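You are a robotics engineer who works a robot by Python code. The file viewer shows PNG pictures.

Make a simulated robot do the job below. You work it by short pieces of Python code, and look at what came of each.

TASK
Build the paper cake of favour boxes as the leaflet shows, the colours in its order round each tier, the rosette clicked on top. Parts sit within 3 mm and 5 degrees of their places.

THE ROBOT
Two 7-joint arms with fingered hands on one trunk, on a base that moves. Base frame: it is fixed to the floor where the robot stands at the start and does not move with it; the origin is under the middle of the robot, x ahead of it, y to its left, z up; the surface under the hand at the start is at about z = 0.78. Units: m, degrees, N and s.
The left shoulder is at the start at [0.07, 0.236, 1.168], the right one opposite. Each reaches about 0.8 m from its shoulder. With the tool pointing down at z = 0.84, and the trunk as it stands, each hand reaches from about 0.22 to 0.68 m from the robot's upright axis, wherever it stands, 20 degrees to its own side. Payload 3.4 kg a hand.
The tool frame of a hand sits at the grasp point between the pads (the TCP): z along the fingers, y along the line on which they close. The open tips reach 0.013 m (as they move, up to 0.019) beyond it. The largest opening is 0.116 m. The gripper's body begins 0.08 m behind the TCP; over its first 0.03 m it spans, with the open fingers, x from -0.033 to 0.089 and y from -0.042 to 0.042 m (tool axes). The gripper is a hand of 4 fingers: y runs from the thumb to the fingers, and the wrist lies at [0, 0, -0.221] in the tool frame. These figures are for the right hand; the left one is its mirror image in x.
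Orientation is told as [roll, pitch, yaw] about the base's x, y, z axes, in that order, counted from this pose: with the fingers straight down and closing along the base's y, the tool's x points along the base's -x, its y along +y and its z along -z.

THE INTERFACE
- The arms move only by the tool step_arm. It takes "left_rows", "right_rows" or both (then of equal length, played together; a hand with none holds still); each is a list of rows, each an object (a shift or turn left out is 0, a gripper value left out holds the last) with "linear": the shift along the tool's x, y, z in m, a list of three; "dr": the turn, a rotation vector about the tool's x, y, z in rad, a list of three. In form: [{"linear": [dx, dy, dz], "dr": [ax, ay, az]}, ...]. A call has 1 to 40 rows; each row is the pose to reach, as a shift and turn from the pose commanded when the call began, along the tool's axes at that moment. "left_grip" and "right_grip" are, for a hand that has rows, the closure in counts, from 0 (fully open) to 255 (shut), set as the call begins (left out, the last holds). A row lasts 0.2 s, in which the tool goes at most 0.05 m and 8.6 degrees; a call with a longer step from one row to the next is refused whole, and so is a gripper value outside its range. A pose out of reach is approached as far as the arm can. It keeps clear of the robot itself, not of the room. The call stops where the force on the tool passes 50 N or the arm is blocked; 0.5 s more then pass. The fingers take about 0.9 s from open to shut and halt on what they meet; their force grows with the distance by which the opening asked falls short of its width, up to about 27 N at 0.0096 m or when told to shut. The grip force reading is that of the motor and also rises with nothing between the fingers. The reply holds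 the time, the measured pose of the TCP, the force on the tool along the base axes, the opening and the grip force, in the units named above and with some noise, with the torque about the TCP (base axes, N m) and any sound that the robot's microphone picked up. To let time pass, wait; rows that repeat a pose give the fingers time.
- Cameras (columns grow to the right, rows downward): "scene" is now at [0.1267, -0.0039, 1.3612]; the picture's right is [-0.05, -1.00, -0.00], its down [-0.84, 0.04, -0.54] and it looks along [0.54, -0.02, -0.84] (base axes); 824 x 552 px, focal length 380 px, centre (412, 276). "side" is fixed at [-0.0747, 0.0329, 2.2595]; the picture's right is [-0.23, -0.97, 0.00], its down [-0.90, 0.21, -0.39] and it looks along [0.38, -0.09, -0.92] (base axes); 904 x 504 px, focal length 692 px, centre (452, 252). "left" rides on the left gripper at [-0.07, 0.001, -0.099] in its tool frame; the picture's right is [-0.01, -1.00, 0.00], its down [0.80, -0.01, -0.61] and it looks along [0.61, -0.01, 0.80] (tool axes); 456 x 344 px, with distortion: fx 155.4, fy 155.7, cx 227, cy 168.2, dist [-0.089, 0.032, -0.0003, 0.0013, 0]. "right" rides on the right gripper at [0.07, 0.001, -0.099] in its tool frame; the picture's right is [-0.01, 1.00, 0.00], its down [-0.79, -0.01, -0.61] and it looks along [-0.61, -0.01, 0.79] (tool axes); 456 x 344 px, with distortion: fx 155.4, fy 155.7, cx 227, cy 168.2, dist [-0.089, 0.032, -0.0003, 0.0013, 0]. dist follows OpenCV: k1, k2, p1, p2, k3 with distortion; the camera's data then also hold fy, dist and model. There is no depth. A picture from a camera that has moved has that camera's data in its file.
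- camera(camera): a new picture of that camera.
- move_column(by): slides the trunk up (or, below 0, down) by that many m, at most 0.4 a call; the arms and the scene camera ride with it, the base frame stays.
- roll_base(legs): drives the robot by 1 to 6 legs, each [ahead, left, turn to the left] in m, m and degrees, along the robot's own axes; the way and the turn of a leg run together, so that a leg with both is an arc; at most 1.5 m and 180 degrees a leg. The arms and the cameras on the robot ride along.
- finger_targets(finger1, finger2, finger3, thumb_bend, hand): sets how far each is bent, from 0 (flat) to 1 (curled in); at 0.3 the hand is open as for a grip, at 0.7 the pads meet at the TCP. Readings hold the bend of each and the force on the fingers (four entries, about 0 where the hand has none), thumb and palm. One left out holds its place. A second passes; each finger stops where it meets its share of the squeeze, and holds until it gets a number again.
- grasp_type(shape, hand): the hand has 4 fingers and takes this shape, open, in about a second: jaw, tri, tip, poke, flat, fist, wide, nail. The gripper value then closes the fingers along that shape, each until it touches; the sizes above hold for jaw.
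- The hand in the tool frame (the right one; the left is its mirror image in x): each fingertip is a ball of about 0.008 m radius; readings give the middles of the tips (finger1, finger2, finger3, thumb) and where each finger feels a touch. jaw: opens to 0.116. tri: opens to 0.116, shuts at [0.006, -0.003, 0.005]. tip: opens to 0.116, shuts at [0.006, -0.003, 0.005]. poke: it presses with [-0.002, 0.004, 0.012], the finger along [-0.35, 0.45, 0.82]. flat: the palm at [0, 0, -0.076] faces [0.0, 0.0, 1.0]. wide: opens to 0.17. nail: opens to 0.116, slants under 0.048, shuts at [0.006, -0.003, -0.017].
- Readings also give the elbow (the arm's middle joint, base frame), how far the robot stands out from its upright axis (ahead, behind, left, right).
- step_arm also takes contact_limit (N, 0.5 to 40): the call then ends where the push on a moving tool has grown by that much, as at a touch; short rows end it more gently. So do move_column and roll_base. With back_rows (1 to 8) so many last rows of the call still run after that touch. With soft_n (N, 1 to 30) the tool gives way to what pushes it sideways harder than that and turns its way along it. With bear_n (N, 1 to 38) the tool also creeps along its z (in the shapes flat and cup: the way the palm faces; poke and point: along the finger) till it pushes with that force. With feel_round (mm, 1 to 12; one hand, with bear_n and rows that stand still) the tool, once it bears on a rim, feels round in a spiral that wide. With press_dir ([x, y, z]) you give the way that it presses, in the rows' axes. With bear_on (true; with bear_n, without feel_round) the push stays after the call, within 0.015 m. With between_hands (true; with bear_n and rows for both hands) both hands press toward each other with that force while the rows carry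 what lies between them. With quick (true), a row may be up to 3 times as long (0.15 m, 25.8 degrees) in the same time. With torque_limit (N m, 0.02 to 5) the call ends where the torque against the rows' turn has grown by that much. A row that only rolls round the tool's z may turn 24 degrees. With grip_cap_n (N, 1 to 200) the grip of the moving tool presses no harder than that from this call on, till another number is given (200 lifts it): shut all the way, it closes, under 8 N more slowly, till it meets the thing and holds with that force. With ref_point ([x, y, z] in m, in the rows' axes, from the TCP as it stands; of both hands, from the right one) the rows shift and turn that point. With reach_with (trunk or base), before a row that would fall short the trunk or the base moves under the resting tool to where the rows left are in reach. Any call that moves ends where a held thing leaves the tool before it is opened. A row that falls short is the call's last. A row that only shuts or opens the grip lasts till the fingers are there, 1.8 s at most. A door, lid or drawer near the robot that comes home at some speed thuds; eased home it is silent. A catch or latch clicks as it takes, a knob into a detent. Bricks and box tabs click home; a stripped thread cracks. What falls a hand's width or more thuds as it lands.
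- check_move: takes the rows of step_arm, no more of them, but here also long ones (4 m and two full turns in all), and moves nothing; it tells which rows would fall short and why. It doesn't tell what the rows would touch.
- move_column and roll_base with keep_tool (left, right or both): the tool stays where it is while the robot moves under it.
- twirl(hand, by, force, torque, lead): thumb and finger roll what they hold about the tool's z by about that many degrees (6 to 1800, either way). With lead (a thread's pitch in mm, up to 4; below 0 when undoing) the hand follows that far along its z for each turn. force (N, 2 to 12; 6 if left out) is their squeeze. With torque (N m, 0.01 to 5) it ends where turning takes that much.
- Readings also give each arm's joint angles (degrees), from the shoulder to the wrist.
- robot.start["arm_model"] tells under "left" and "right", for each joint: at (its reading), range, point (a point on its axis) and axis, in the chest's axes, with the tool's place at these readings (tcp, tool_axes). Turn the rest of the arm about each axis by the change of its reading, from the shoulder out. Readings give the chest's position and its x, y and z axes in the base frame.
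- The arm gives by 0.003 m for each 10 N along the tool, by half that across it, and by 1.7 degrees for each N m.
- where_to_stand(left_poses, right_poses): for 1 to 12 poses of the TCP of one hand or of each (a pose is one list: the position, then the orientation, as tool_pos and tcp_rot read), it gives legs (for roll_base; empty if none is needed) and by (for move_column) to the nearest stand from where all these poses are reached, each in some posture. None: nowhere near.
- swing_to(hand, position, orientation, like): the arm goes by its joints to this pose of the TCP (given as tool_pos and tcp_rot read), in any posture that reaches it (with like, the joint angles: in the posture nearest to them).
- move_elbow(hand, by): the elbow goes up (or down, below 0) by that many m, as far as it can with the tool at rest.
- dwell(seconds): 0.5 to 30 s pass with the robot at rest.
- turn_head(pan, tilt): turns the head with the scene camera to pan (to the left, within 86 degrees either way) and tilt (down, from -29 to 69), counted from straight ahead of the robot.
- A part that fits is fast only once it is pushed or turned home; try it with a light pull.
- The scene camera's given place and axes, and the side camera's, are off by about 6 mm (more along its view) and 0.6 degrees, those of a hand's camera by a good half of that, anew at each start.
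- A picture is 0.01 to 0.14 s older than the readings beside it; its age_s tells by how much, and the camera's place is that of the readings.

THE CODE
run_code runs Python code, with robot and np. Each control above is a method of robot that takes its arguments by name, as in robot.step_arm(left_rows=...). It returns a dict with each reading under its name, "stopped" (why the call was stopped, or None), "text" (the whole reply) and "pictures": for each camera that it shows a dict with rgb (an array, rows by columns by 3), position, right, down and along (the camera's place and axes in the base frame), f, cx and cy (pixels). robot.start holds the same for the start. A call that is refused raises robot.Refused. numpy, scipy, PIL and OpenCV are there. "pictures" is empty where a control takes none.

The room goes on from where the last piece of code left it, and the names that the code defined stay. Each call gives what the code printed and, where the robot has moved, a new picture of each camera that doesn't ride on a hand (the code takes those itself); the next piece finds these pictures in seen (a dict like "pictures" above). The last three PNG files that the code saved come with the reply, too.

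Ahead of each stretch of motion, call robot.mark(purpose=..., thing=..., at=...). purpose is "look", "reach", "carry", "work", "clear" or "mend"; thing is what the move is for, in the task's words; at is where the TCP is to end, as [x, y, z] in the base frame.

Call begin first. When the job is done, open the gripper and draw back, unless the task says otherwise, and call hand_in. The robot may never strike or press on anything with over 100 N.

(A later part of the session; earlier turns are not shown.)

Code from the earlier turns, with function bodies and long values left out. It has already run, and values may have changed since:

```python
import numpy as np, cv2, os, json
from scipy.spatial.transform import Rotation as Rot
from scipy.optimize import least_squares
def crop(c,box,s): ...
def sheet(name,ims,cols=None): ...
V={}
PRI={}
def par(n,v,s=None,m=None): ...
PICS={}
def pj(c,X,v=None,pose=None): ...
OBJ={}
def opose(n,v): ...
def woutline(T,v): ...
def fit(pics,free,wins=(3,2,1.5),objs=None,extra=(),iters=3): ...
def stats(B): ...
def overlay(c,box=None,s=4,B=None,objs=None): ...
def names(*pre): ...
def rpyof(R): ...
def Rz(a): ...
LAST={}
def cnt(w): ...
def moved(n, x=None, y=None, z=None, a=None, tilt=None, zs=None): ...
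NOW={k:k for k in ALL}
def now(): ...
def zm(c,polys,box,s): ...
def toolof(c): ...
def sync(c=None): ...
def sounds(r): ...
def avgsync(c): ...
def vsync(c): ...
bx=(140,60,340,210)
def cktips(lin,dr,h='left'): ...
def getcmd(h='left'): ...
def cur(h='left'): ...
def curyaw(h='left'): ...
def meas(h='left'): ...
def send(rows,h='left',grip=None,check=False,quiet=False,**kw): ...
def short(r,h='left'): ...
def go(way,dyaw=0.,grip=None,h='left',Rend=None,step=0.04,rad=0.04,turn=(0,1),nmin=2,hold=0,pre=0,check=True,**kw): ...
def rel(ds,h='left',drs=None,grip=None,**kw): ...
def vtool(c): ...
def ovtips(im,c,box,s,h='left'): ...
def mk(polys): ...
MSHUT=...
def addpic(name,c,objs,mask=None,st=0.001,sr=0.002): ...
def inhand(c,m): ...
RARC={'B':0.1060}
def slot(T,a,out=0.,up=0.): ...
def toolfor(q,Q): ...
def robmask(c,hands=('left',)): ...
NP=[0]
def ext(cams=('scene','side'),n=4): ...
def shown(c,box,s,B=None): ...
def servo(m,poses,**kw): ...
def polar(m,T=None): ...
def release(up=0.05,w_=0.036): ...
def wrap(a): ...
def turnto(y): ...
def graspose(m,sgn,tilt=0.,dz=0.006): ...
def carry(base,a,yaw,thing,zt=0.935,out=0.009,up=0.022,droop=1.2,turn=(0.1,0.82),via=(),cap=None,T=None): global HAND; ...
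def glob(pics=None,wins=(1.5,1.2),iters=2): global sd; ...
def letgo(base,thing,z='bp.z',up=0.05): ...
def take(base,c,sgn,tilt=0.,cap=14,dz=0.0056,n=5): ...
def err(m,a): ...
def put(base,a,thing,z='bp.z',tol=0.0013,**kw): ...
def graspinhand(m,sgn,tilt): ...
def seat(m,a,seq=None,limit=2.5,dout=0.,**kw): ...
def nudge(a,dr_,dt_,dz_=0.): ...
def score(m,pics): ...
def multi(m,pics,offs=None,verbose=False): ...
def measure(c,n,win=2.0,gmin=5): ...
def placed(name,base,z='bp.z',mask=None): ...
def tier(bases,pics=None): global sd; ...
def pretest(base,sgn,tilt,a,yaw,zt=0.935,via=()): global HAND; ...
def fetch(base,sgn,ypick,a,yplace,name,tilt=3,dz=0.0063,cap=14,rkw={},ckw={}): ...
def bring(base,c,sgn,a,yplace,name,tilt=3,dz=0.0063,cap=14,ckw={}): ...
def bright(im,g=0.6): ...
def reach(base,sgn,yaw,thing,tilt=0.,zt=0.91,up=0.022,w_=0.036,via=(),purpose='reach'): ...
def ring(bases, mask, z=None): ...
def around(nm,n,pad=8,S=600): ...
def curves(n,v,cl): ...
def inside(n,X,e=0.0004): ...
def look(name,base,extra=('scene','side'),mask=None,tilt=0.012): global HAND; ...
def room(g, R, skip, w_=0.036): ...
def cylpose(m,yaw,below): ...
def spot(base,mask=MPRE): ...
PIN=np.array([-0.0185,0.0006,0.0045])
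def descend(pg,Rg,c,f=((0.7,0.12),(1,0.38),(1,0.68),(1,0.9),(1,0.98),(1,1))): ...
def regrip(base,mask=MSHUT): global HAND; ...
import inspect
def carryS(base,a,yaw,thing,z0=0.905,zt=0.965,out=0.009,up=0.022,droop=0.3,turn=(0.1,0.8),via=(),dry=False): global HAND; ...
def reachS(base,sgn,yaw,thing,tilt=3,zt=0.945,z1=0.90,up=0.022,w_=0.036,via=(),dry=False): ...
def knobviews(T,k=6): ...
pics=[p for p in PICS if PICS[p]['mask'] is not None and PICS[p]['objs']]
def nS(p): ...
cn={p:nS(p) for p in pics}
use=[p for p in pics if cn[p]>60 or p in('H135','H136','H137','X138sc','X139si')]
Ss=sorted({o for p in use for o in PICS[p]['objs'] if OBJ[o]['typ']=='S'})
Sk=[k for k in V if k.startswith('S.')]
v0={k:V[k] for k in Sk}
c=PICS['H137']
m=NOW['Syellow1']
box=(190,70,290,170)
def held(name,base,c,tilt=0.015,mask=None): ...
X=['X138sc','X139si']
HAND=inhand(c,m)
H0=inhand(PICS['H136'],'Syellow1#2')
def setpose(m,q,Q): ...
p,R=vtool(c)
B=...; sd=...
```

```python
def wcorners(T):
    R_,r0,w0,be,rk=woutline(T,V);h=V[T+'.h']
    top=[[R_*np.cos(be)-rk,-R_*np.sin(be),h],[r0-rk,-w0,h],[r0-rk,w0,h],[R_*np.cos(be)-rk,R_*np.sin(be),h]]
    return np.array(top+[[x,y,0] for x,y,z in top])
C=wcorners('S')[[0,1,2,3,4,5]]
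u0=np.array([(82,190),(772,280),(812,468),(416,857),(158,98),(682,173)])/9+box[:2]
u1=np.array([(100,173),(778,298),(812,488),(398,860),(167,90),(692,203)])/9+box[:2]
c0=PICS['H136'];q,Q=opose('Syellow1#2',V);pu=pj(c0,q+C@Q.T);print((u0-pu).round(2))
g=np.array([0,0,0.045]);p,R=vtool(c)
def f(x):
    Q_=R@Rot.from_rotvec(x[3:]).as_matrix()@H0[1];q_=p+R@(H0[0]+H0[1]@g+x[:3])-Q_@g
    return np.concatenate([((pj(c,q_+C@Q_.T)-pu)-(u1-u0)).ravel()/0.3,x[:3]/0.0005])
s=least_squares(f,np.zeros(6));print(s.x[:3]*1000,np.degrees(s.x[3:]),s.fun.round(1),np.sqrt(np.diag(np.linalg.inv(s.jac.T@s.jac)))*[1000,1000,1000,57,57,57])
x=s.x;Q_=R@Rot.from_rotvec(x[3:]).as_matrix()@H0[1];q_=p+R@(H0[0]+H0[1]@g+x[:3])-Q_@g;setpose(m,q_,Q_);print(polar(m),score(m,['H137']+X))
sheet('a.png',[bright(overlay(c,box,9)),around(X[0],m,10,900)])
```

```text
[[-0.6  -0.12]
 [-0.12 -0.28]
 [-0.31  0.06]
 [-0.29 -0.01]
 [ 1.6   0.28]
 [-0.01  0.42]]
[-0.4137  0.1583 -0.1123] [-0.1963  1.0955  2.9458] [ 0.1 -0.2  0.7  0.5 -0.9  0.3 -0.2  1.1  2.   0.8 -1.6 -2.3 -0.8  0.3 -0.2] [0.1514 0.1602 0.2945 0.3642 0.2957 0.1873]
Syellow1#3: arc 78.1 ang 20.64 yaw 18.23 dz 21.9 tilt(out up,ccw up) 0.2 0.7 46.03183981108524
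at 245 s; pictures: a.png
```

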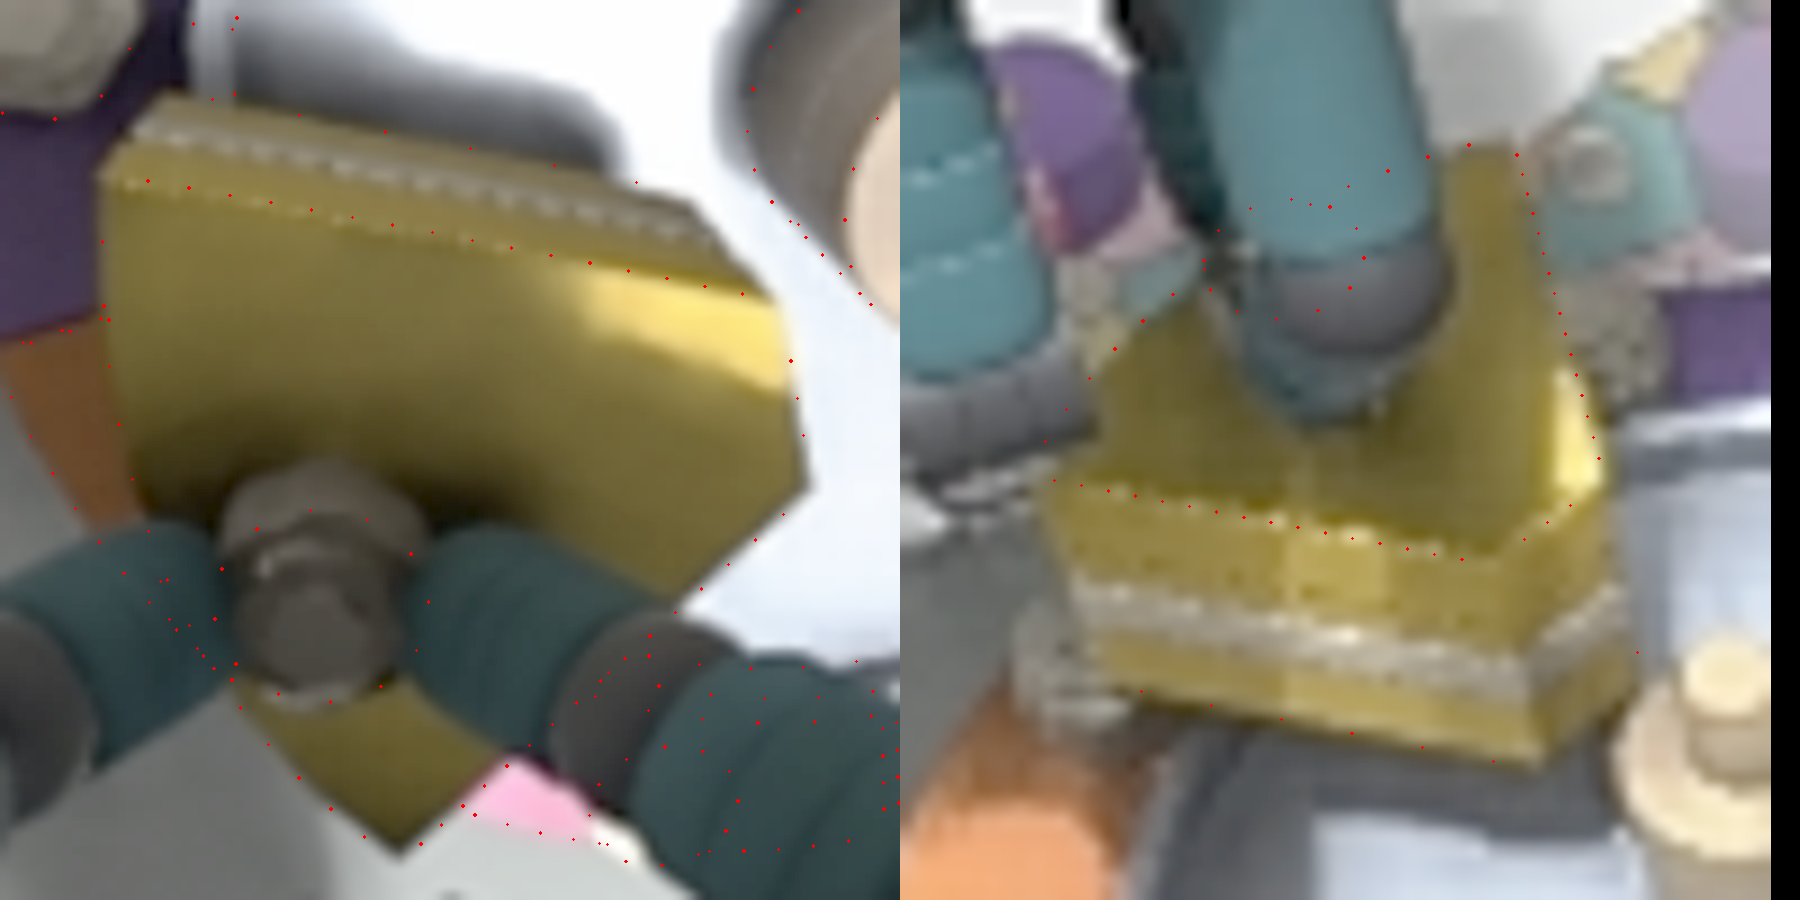

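```python
for k in('.tx','.ty'): PRI[m+k]=(V[m+k],0.002)
PRI[m+'.z']=(V[m+'.z'],0.0002)
sd,B=fit(['H137']+X,names(m),wins=(1.5,1.2),objs=[m],iters=2);print(polar(m));HAND=inhand(c,m);print(HAND[0],rpyof(HAND[1]))
look.__defaults__=(('scene','side'),None,0.005)
RARC['S']=0.0685
r=seat(m,21);print(sounds(r))
NP[0]+=1;m,c,X,B=look(f'H{NP[0]}','Syellow1');e=err(m,21);print('  err mm',np.array(e[:3])*1000,e[3:])
overlay(c,None,3,B).save('a.png')
sheet('b.png',[bright(overlay(c,box,9,B)),around(X[0],m,10,900)])
```

```text
Syellow1#3: arc 78.2 ang 20.67 yaw 18.53 dz 22.2 tilt(out up,ccw up) 0.1 0.7
[-0.0215  0.0019  0.0493] [   1.917     0.7885 -110.6727]
t 246.8 pos [0.5377, -0.3292, 0.8948] cmd [ 0.5376 -0.3282  0.8932] rot [-0.2, 3.0, -90.1] F [0.1, -0.5, -0.6] w 0.01 ff [12.7, 0.1, 0.1, 0.0, 12.1, 0.1] q [76.0, 28.3, -78.5, 86.4, -103.1, 96.6, -98.6] 
[]
{'H140': (185, 0.35), 'X141sc': (390, 0.2), 'X142si': (558, 0.12)} [49, 30, 49, 49, 49, 30] sd [0.2, 0.2, 0.2, 3.8, 4.3, 4.6]
  tool [ 0.5379 -0.328   0.8946] in hand [-0.0214  0.002   0.05  ] [   2.2774    0.8252 -110.4731]
   Syellow1#4: arc 68.6 ang 21.99 yaw 20.55 dz 0.5 tilt(out up,ccw up) 0.1 0.5
  err mm [0.0269 0.7075 0.5103] (np.float64(-0.45442908237987467), np.float64(0.4802658605434301))
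at 247 s; pictures: scene, side, a.png, b.png
```

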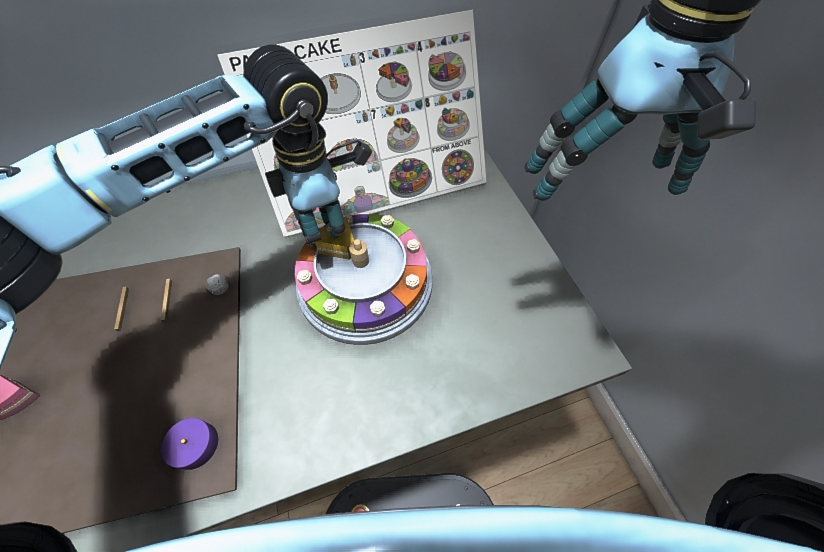

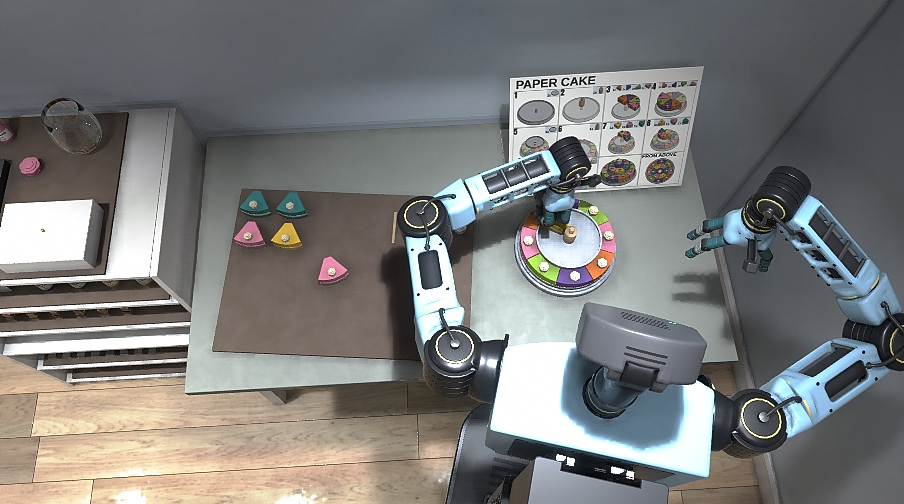

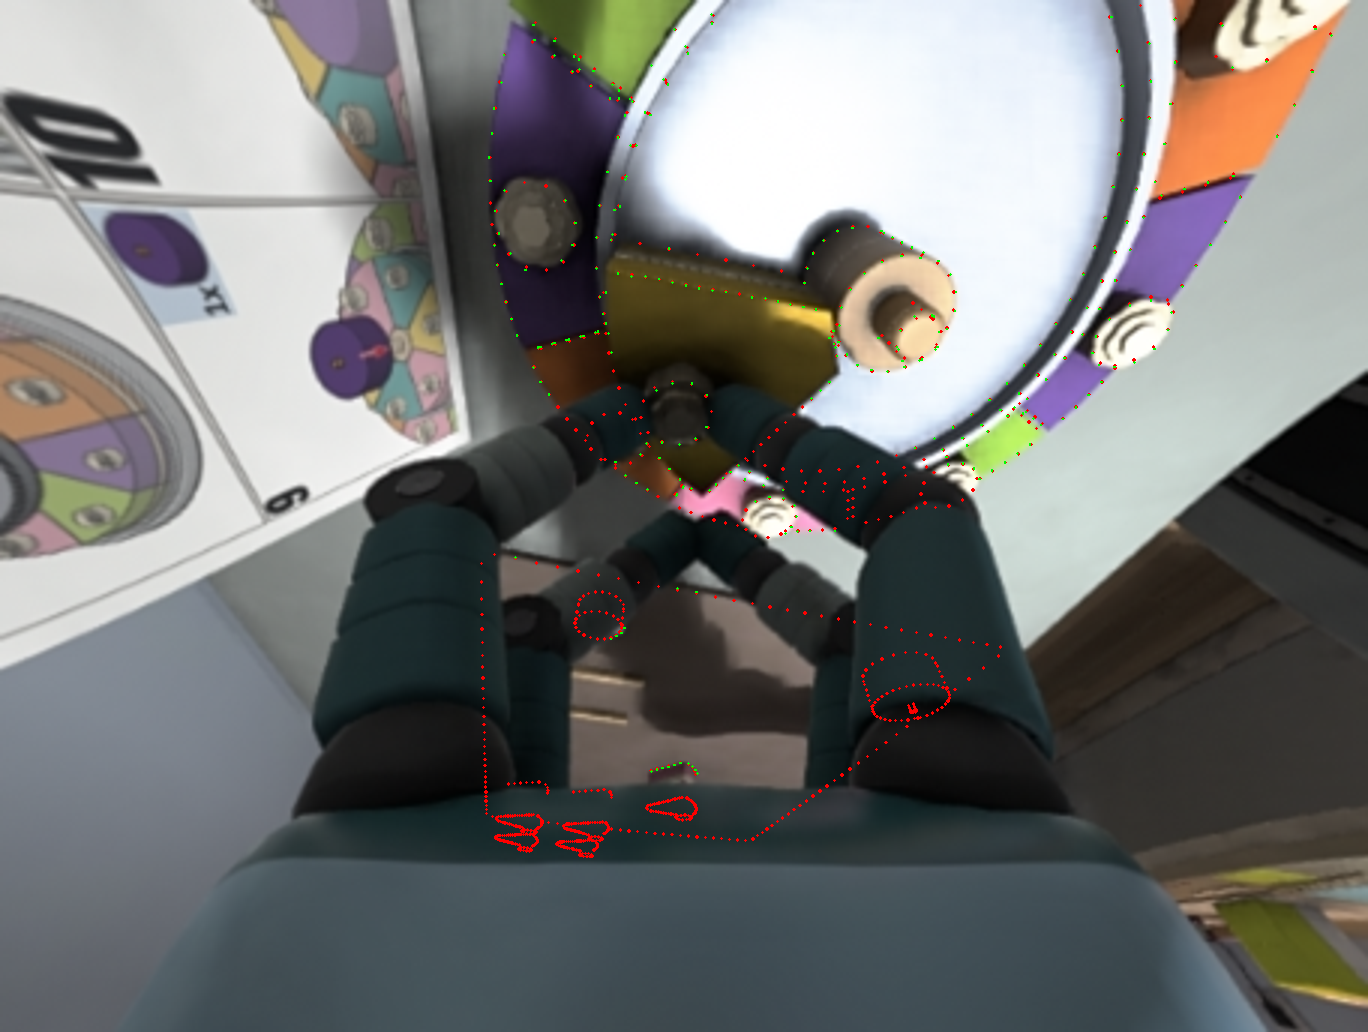

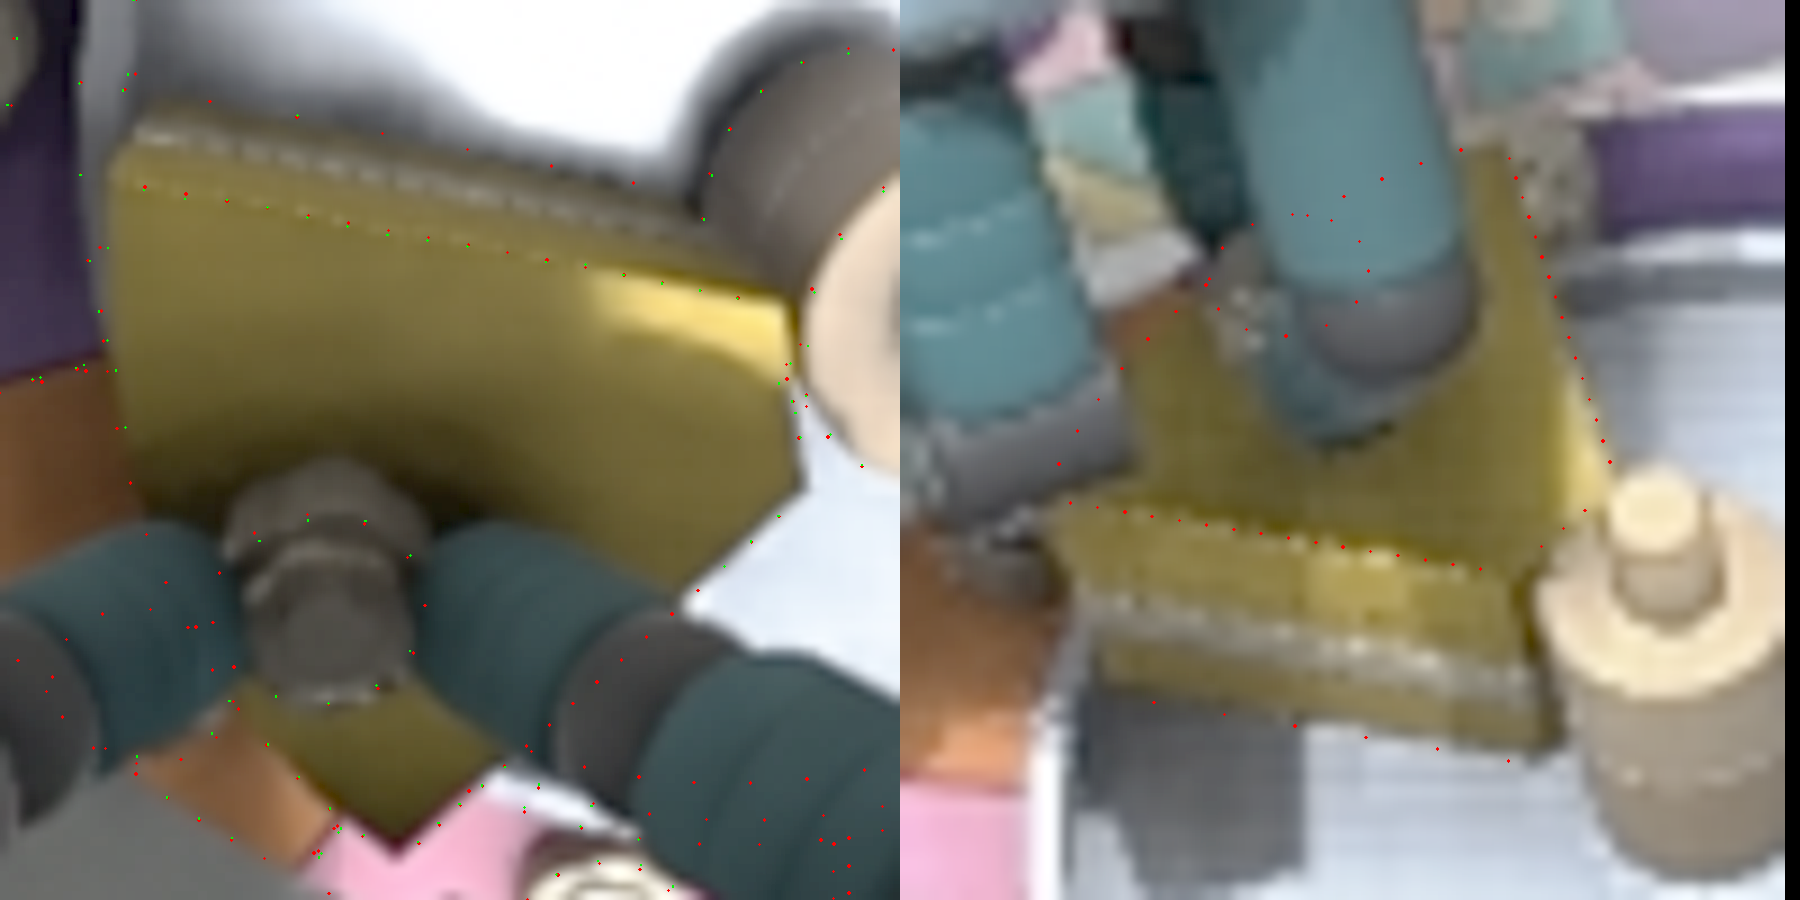

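```python
m,c,X,B=letgo('Syellow1','small yellow wedge',z='spf.z',up=0.045)
overlay(c,None,3,B).save('a.png')
sheet('b.png',[around(c['name'],m,10,900),around(X[0],m,10,900)])
```

```text
t 249.6 pos [0.5387, -0.3284, 0.9396] cmd [ 0.5376 -0.3282  0.9382] rot [-0.2, 2.7, -90.1] F [0.4, 0.0, -0.4] w 0.0363 ff [0.0, 0.0, 0.0, 0.0, 0.0, 0.1] q [79.9, 28.3, -76.1, 87.0, -99.9, 101.2, -98.1] 
{'H143': (250, 0.27), 'X144sc': (412, 0.21), 'X145si': (575, 0.13)}
Syellow1#5: arc 68.2 ang 21.45 yaw 19.63 dz -0.1 tilt(out up,ccw up) 0.0 0.0
at 250 s; pictures: scene, side, a.png, b.png
```

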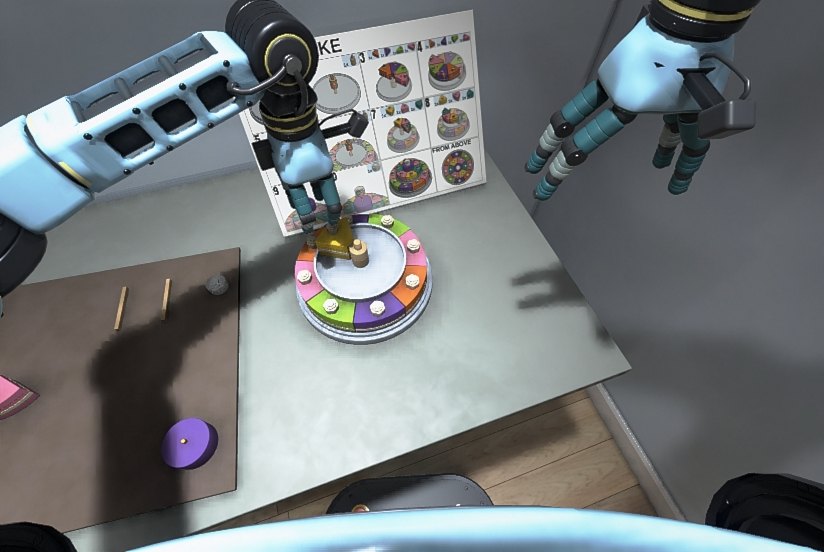

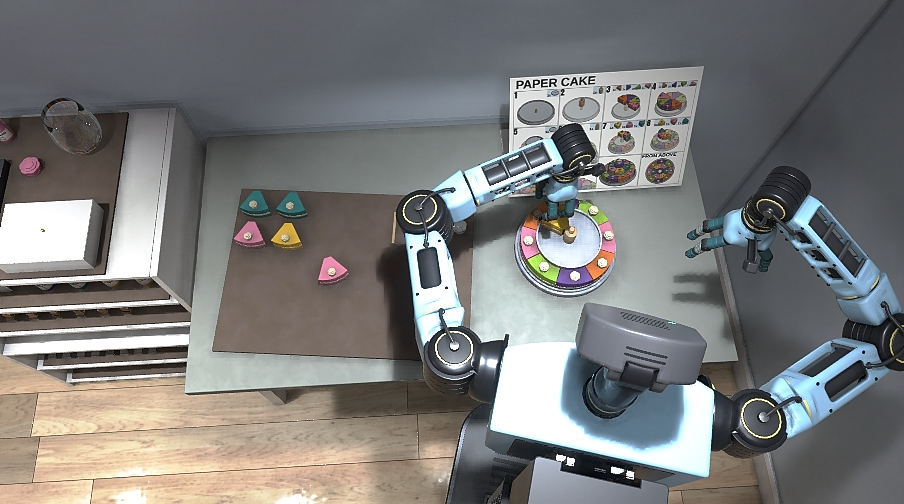

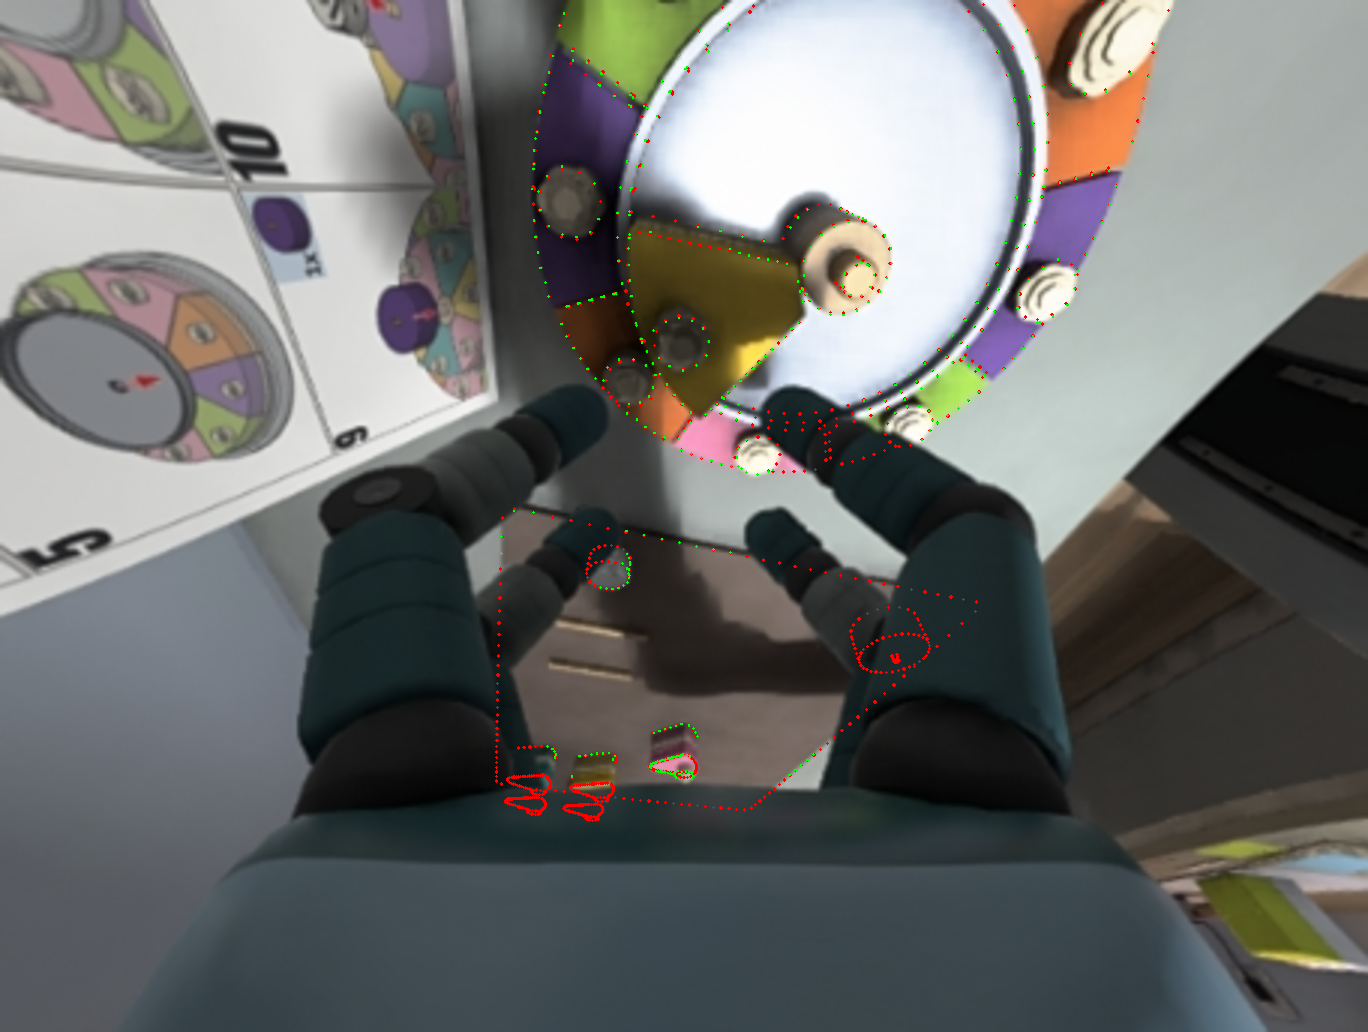

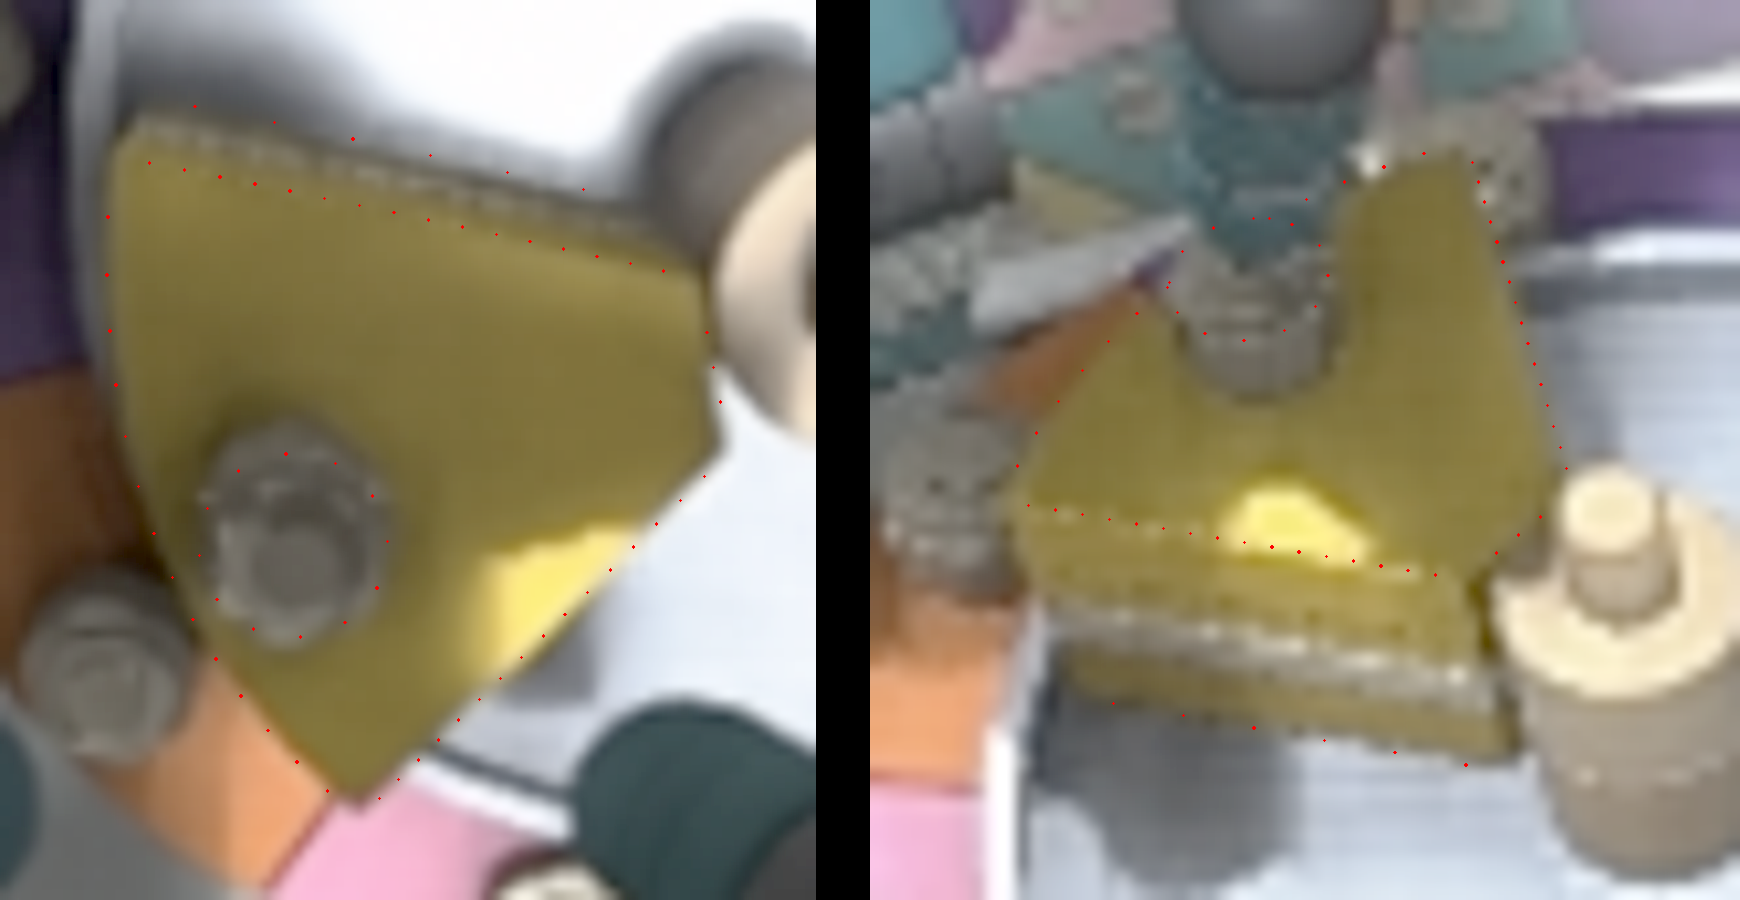

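```python
DONE=['Syellow1']
m=NOW['Spink1'];pg,R=graspose(m,1,3,0.0063);print(room(pg+R@PIN,R,[m]))
if reachS('Spink1',1,-83,'',dry=True):
    m,c,B=reachS('Spink1',1,-83,'small pink wedge')
    overlay(c,None,3,B).save('a.png')
    X,B2=tier(DONE);sheet('b.png',[around(X[0],NOW['Syellow1'],15,900),around(X[1],NOW['Syellow1'],15,900)])
    HAND=graspinhand(NOW['Spink1'],1,3);print(carryS('Spink1',-39,51,'',dry=True))
```

```text
0.022
14 every row is in reach
t 253.6 pos [0.5314, 0.1828, 0.8614] cmd [0.5303 0.1816 0.8607] rot [-0.1, 2.9, -83.1] F [0.1, -0.8, 0.1] w 0.0363 ff [0.1, 0.0, 0.1, 0.1, 0.1, 0.0] q [59.6, 110.4, -82.1, 104.2, -87.6, 68.7, -153.5] 
{'H146': (133, 0.11)} points on it 60 moved by [-0.4, -0.2, 3.1] tool-cmd [0.7278 1.1481 1.438 ]
   Syellow1#6: arc 68.0 ang 21.91 yaw 19.74 dz -0.1 tilt(out up,ccw up) 0.0 0.0
25 every row is in reach
True
at 254 s; pictures: scene, side, a.png, b.png
```

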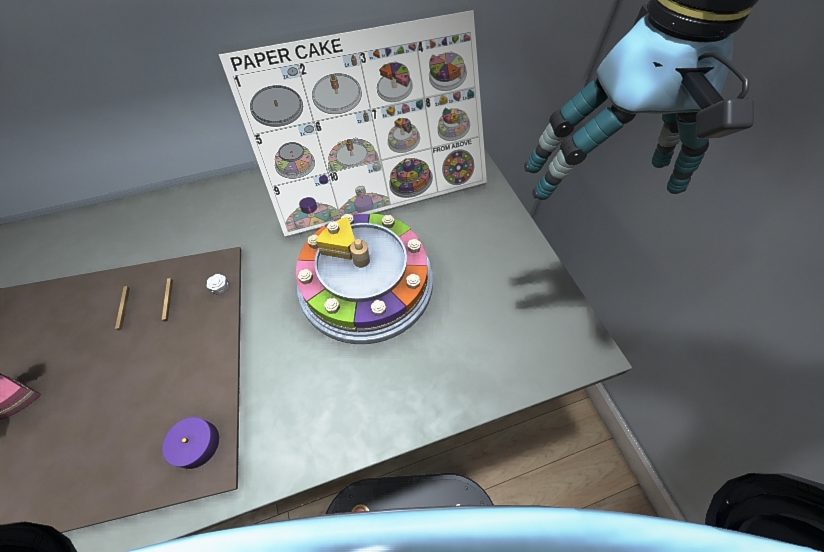

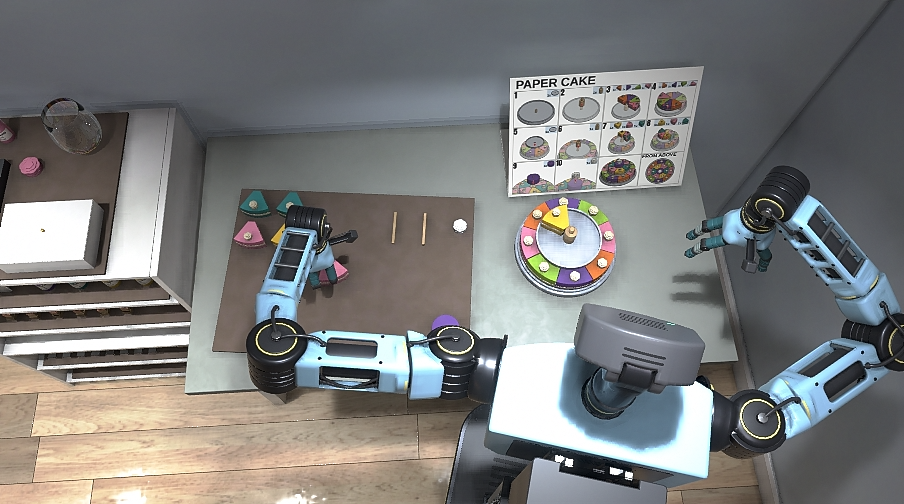

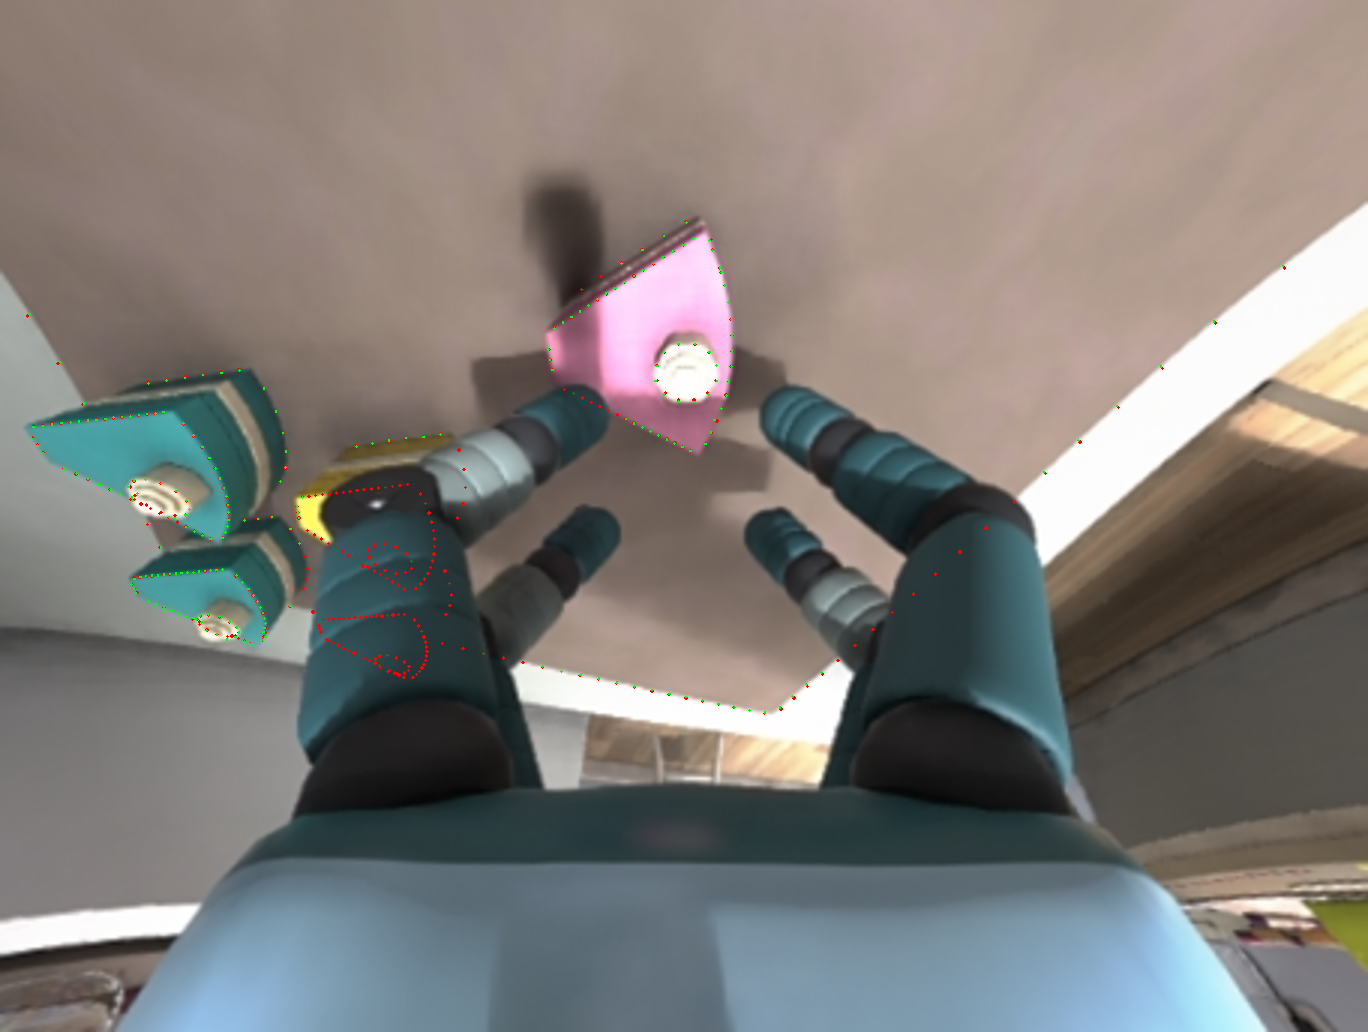

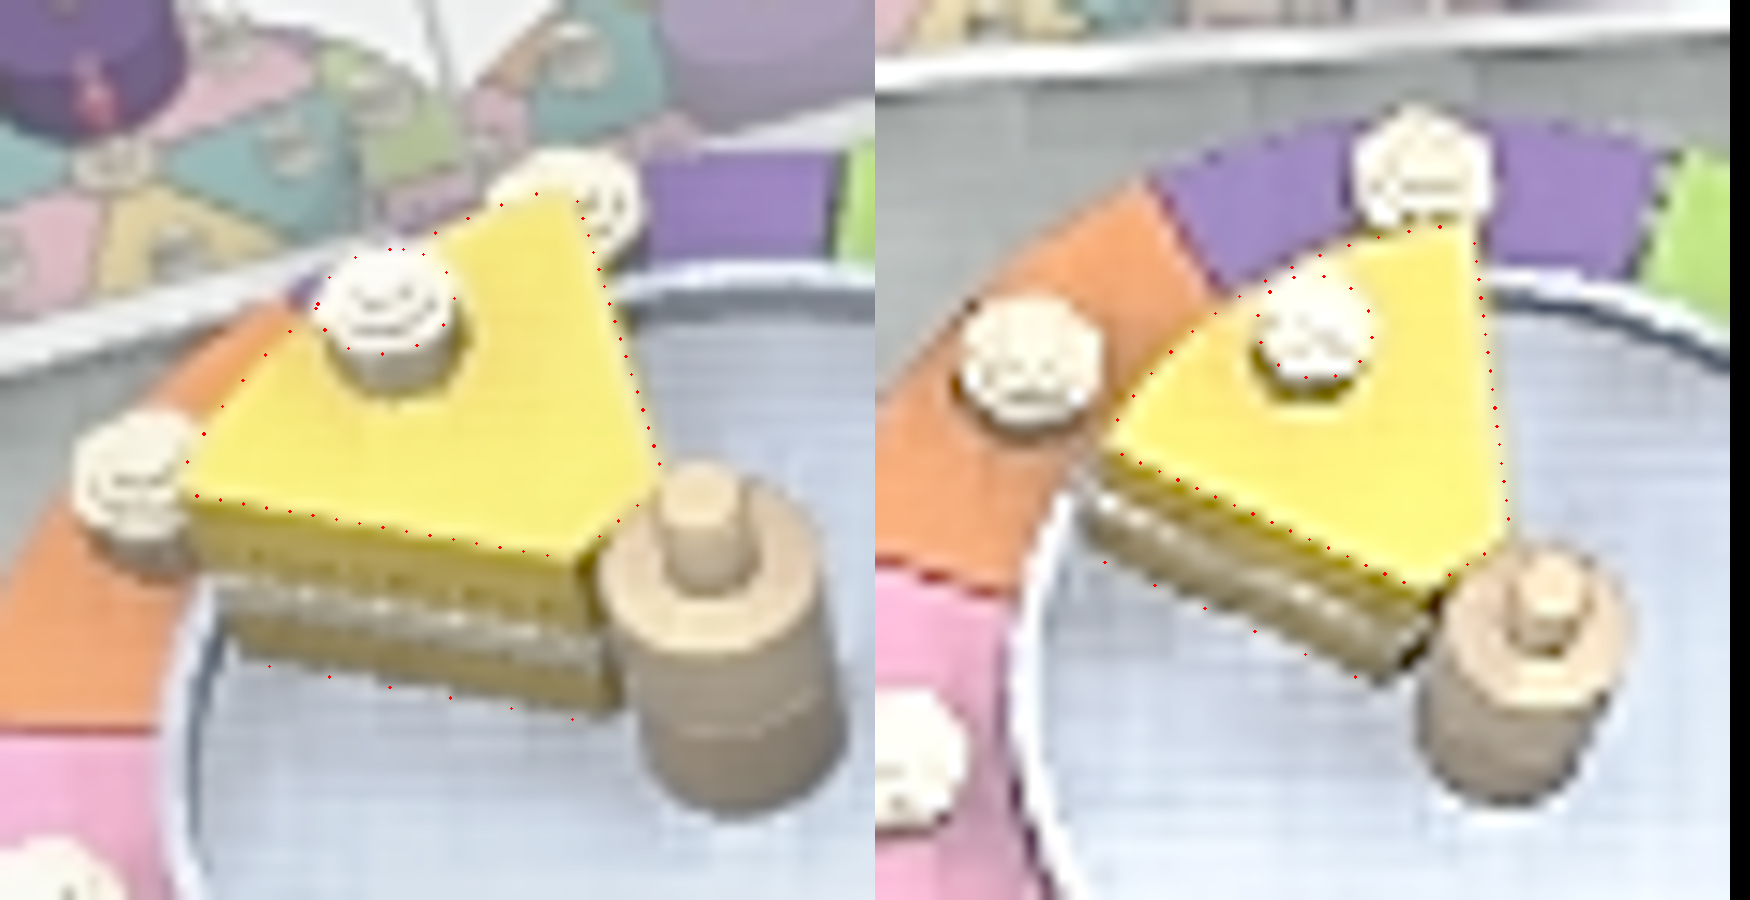

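```python
def bringS(base,c,sgn,a,yplace,name,tilt=3,dz=0.0064,cap=13,ckw={}):
    m,c,B=take(base,c,sgn,tilt=tilt,cap=cap,dz=dz,n=5);c0=c;B0=B
    ff=LAST['left_finger forces']
    if min(ff[0],ff[4])<3.5:
        sheet('b.png',[bright(ovtips(overlay(c,bx,4,B),c,bx,4)),bright(crop(c,bx,4))]);print('WEAK GRIP');return None
    m,c,X,B=carryS(base,a,yplace,name,**ckw)
    overlay(c,None,3,B).save('a.png');box=(165,70,295,175)
    sheet('b.png',[bright(overlay(c0,box,7,B0)),bright(overlay(c,box,7,B))]);return m
m=bringS('Spink1',c,1,-39,51,'small pink wedge')
```

```text
t 254.9 pos [0.5293, 0.1805, 0.8383] cmd [0.5291 0.1803 0.8377] rot [-0.2, 2.9, -83.2] F [-0.9, -0.3, 0.2] w 0.0363 ff [0.0, 0.1, 0.0, 0.0, 0.0, 0.0] q [58.1, 108.7, -84.4, 103.5, -88.5, 64.9, -152.5] 
t 257.3 pos [0.5291, 0.1804, 0.8383] cmd [0.5291 0.1803 0.8377] rot [-0.1, 2.9, -83.2] F [-0.3, -0.3, 0.2] w 0.0092 ff [10.8, 0.0, 0.1, 0.0, 10.5, 0.1] q [58.1, 108.8, -84.4, 103.6, -88.6, 64.9, -152.5] 
  touch [[-0.0173, 0.0104, 0.0038], None, None, [-0.0169, -0.0068, 0.0038]] 13.3 [[-0.0192, 0.0148, 0.0039], [0.0188, 0.005, 0.0042], [0.0194, -0.0056, 0.0046], [-0.0179, -0.0134, 0.0041]]
{'H149': (131, 0.17)} shifted [0.4, 1.0, -17.7] in hand [-0.0192  0.0013  0.0496] [-2.8747  0.0349 90.7522]
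t 263.6 pos [0.5298, -0.4219, 0.9165] cmd [ 0.5292 -0.4219  0.9155] rot [0.6, 2.6, 51.7] F [-1.0, 0.0, 0.4] w 0.0089 ff [10.1, 0.1, 0.0, 0.0, 10.3, 0.0] q [78.2, 11.5, -76.2, 67.5, -102.9, 94.4, 40.8] 
{'H150': (240, 0.31), 'X151sc': (365, 0.22), 'X152si': (525, 0.13)} [40, 40, 41, 41, 40, 28] sd [0.2, 0.2, 0.2, 5.4, 4.3, 4.7]
  tool [ 0.5301 -0.422   0.9169] in hand [-0.0183  0.0012  0.0495] [-2.818  -0.2199 91.5607]
   Spink1#3: arc 78.1 ang -39.11 yaw -39.92 dz 23.6 tilt(out up,ccw up) -0.2 0.3
at 264 s; pictures: scene, side, a.png, b.png
```

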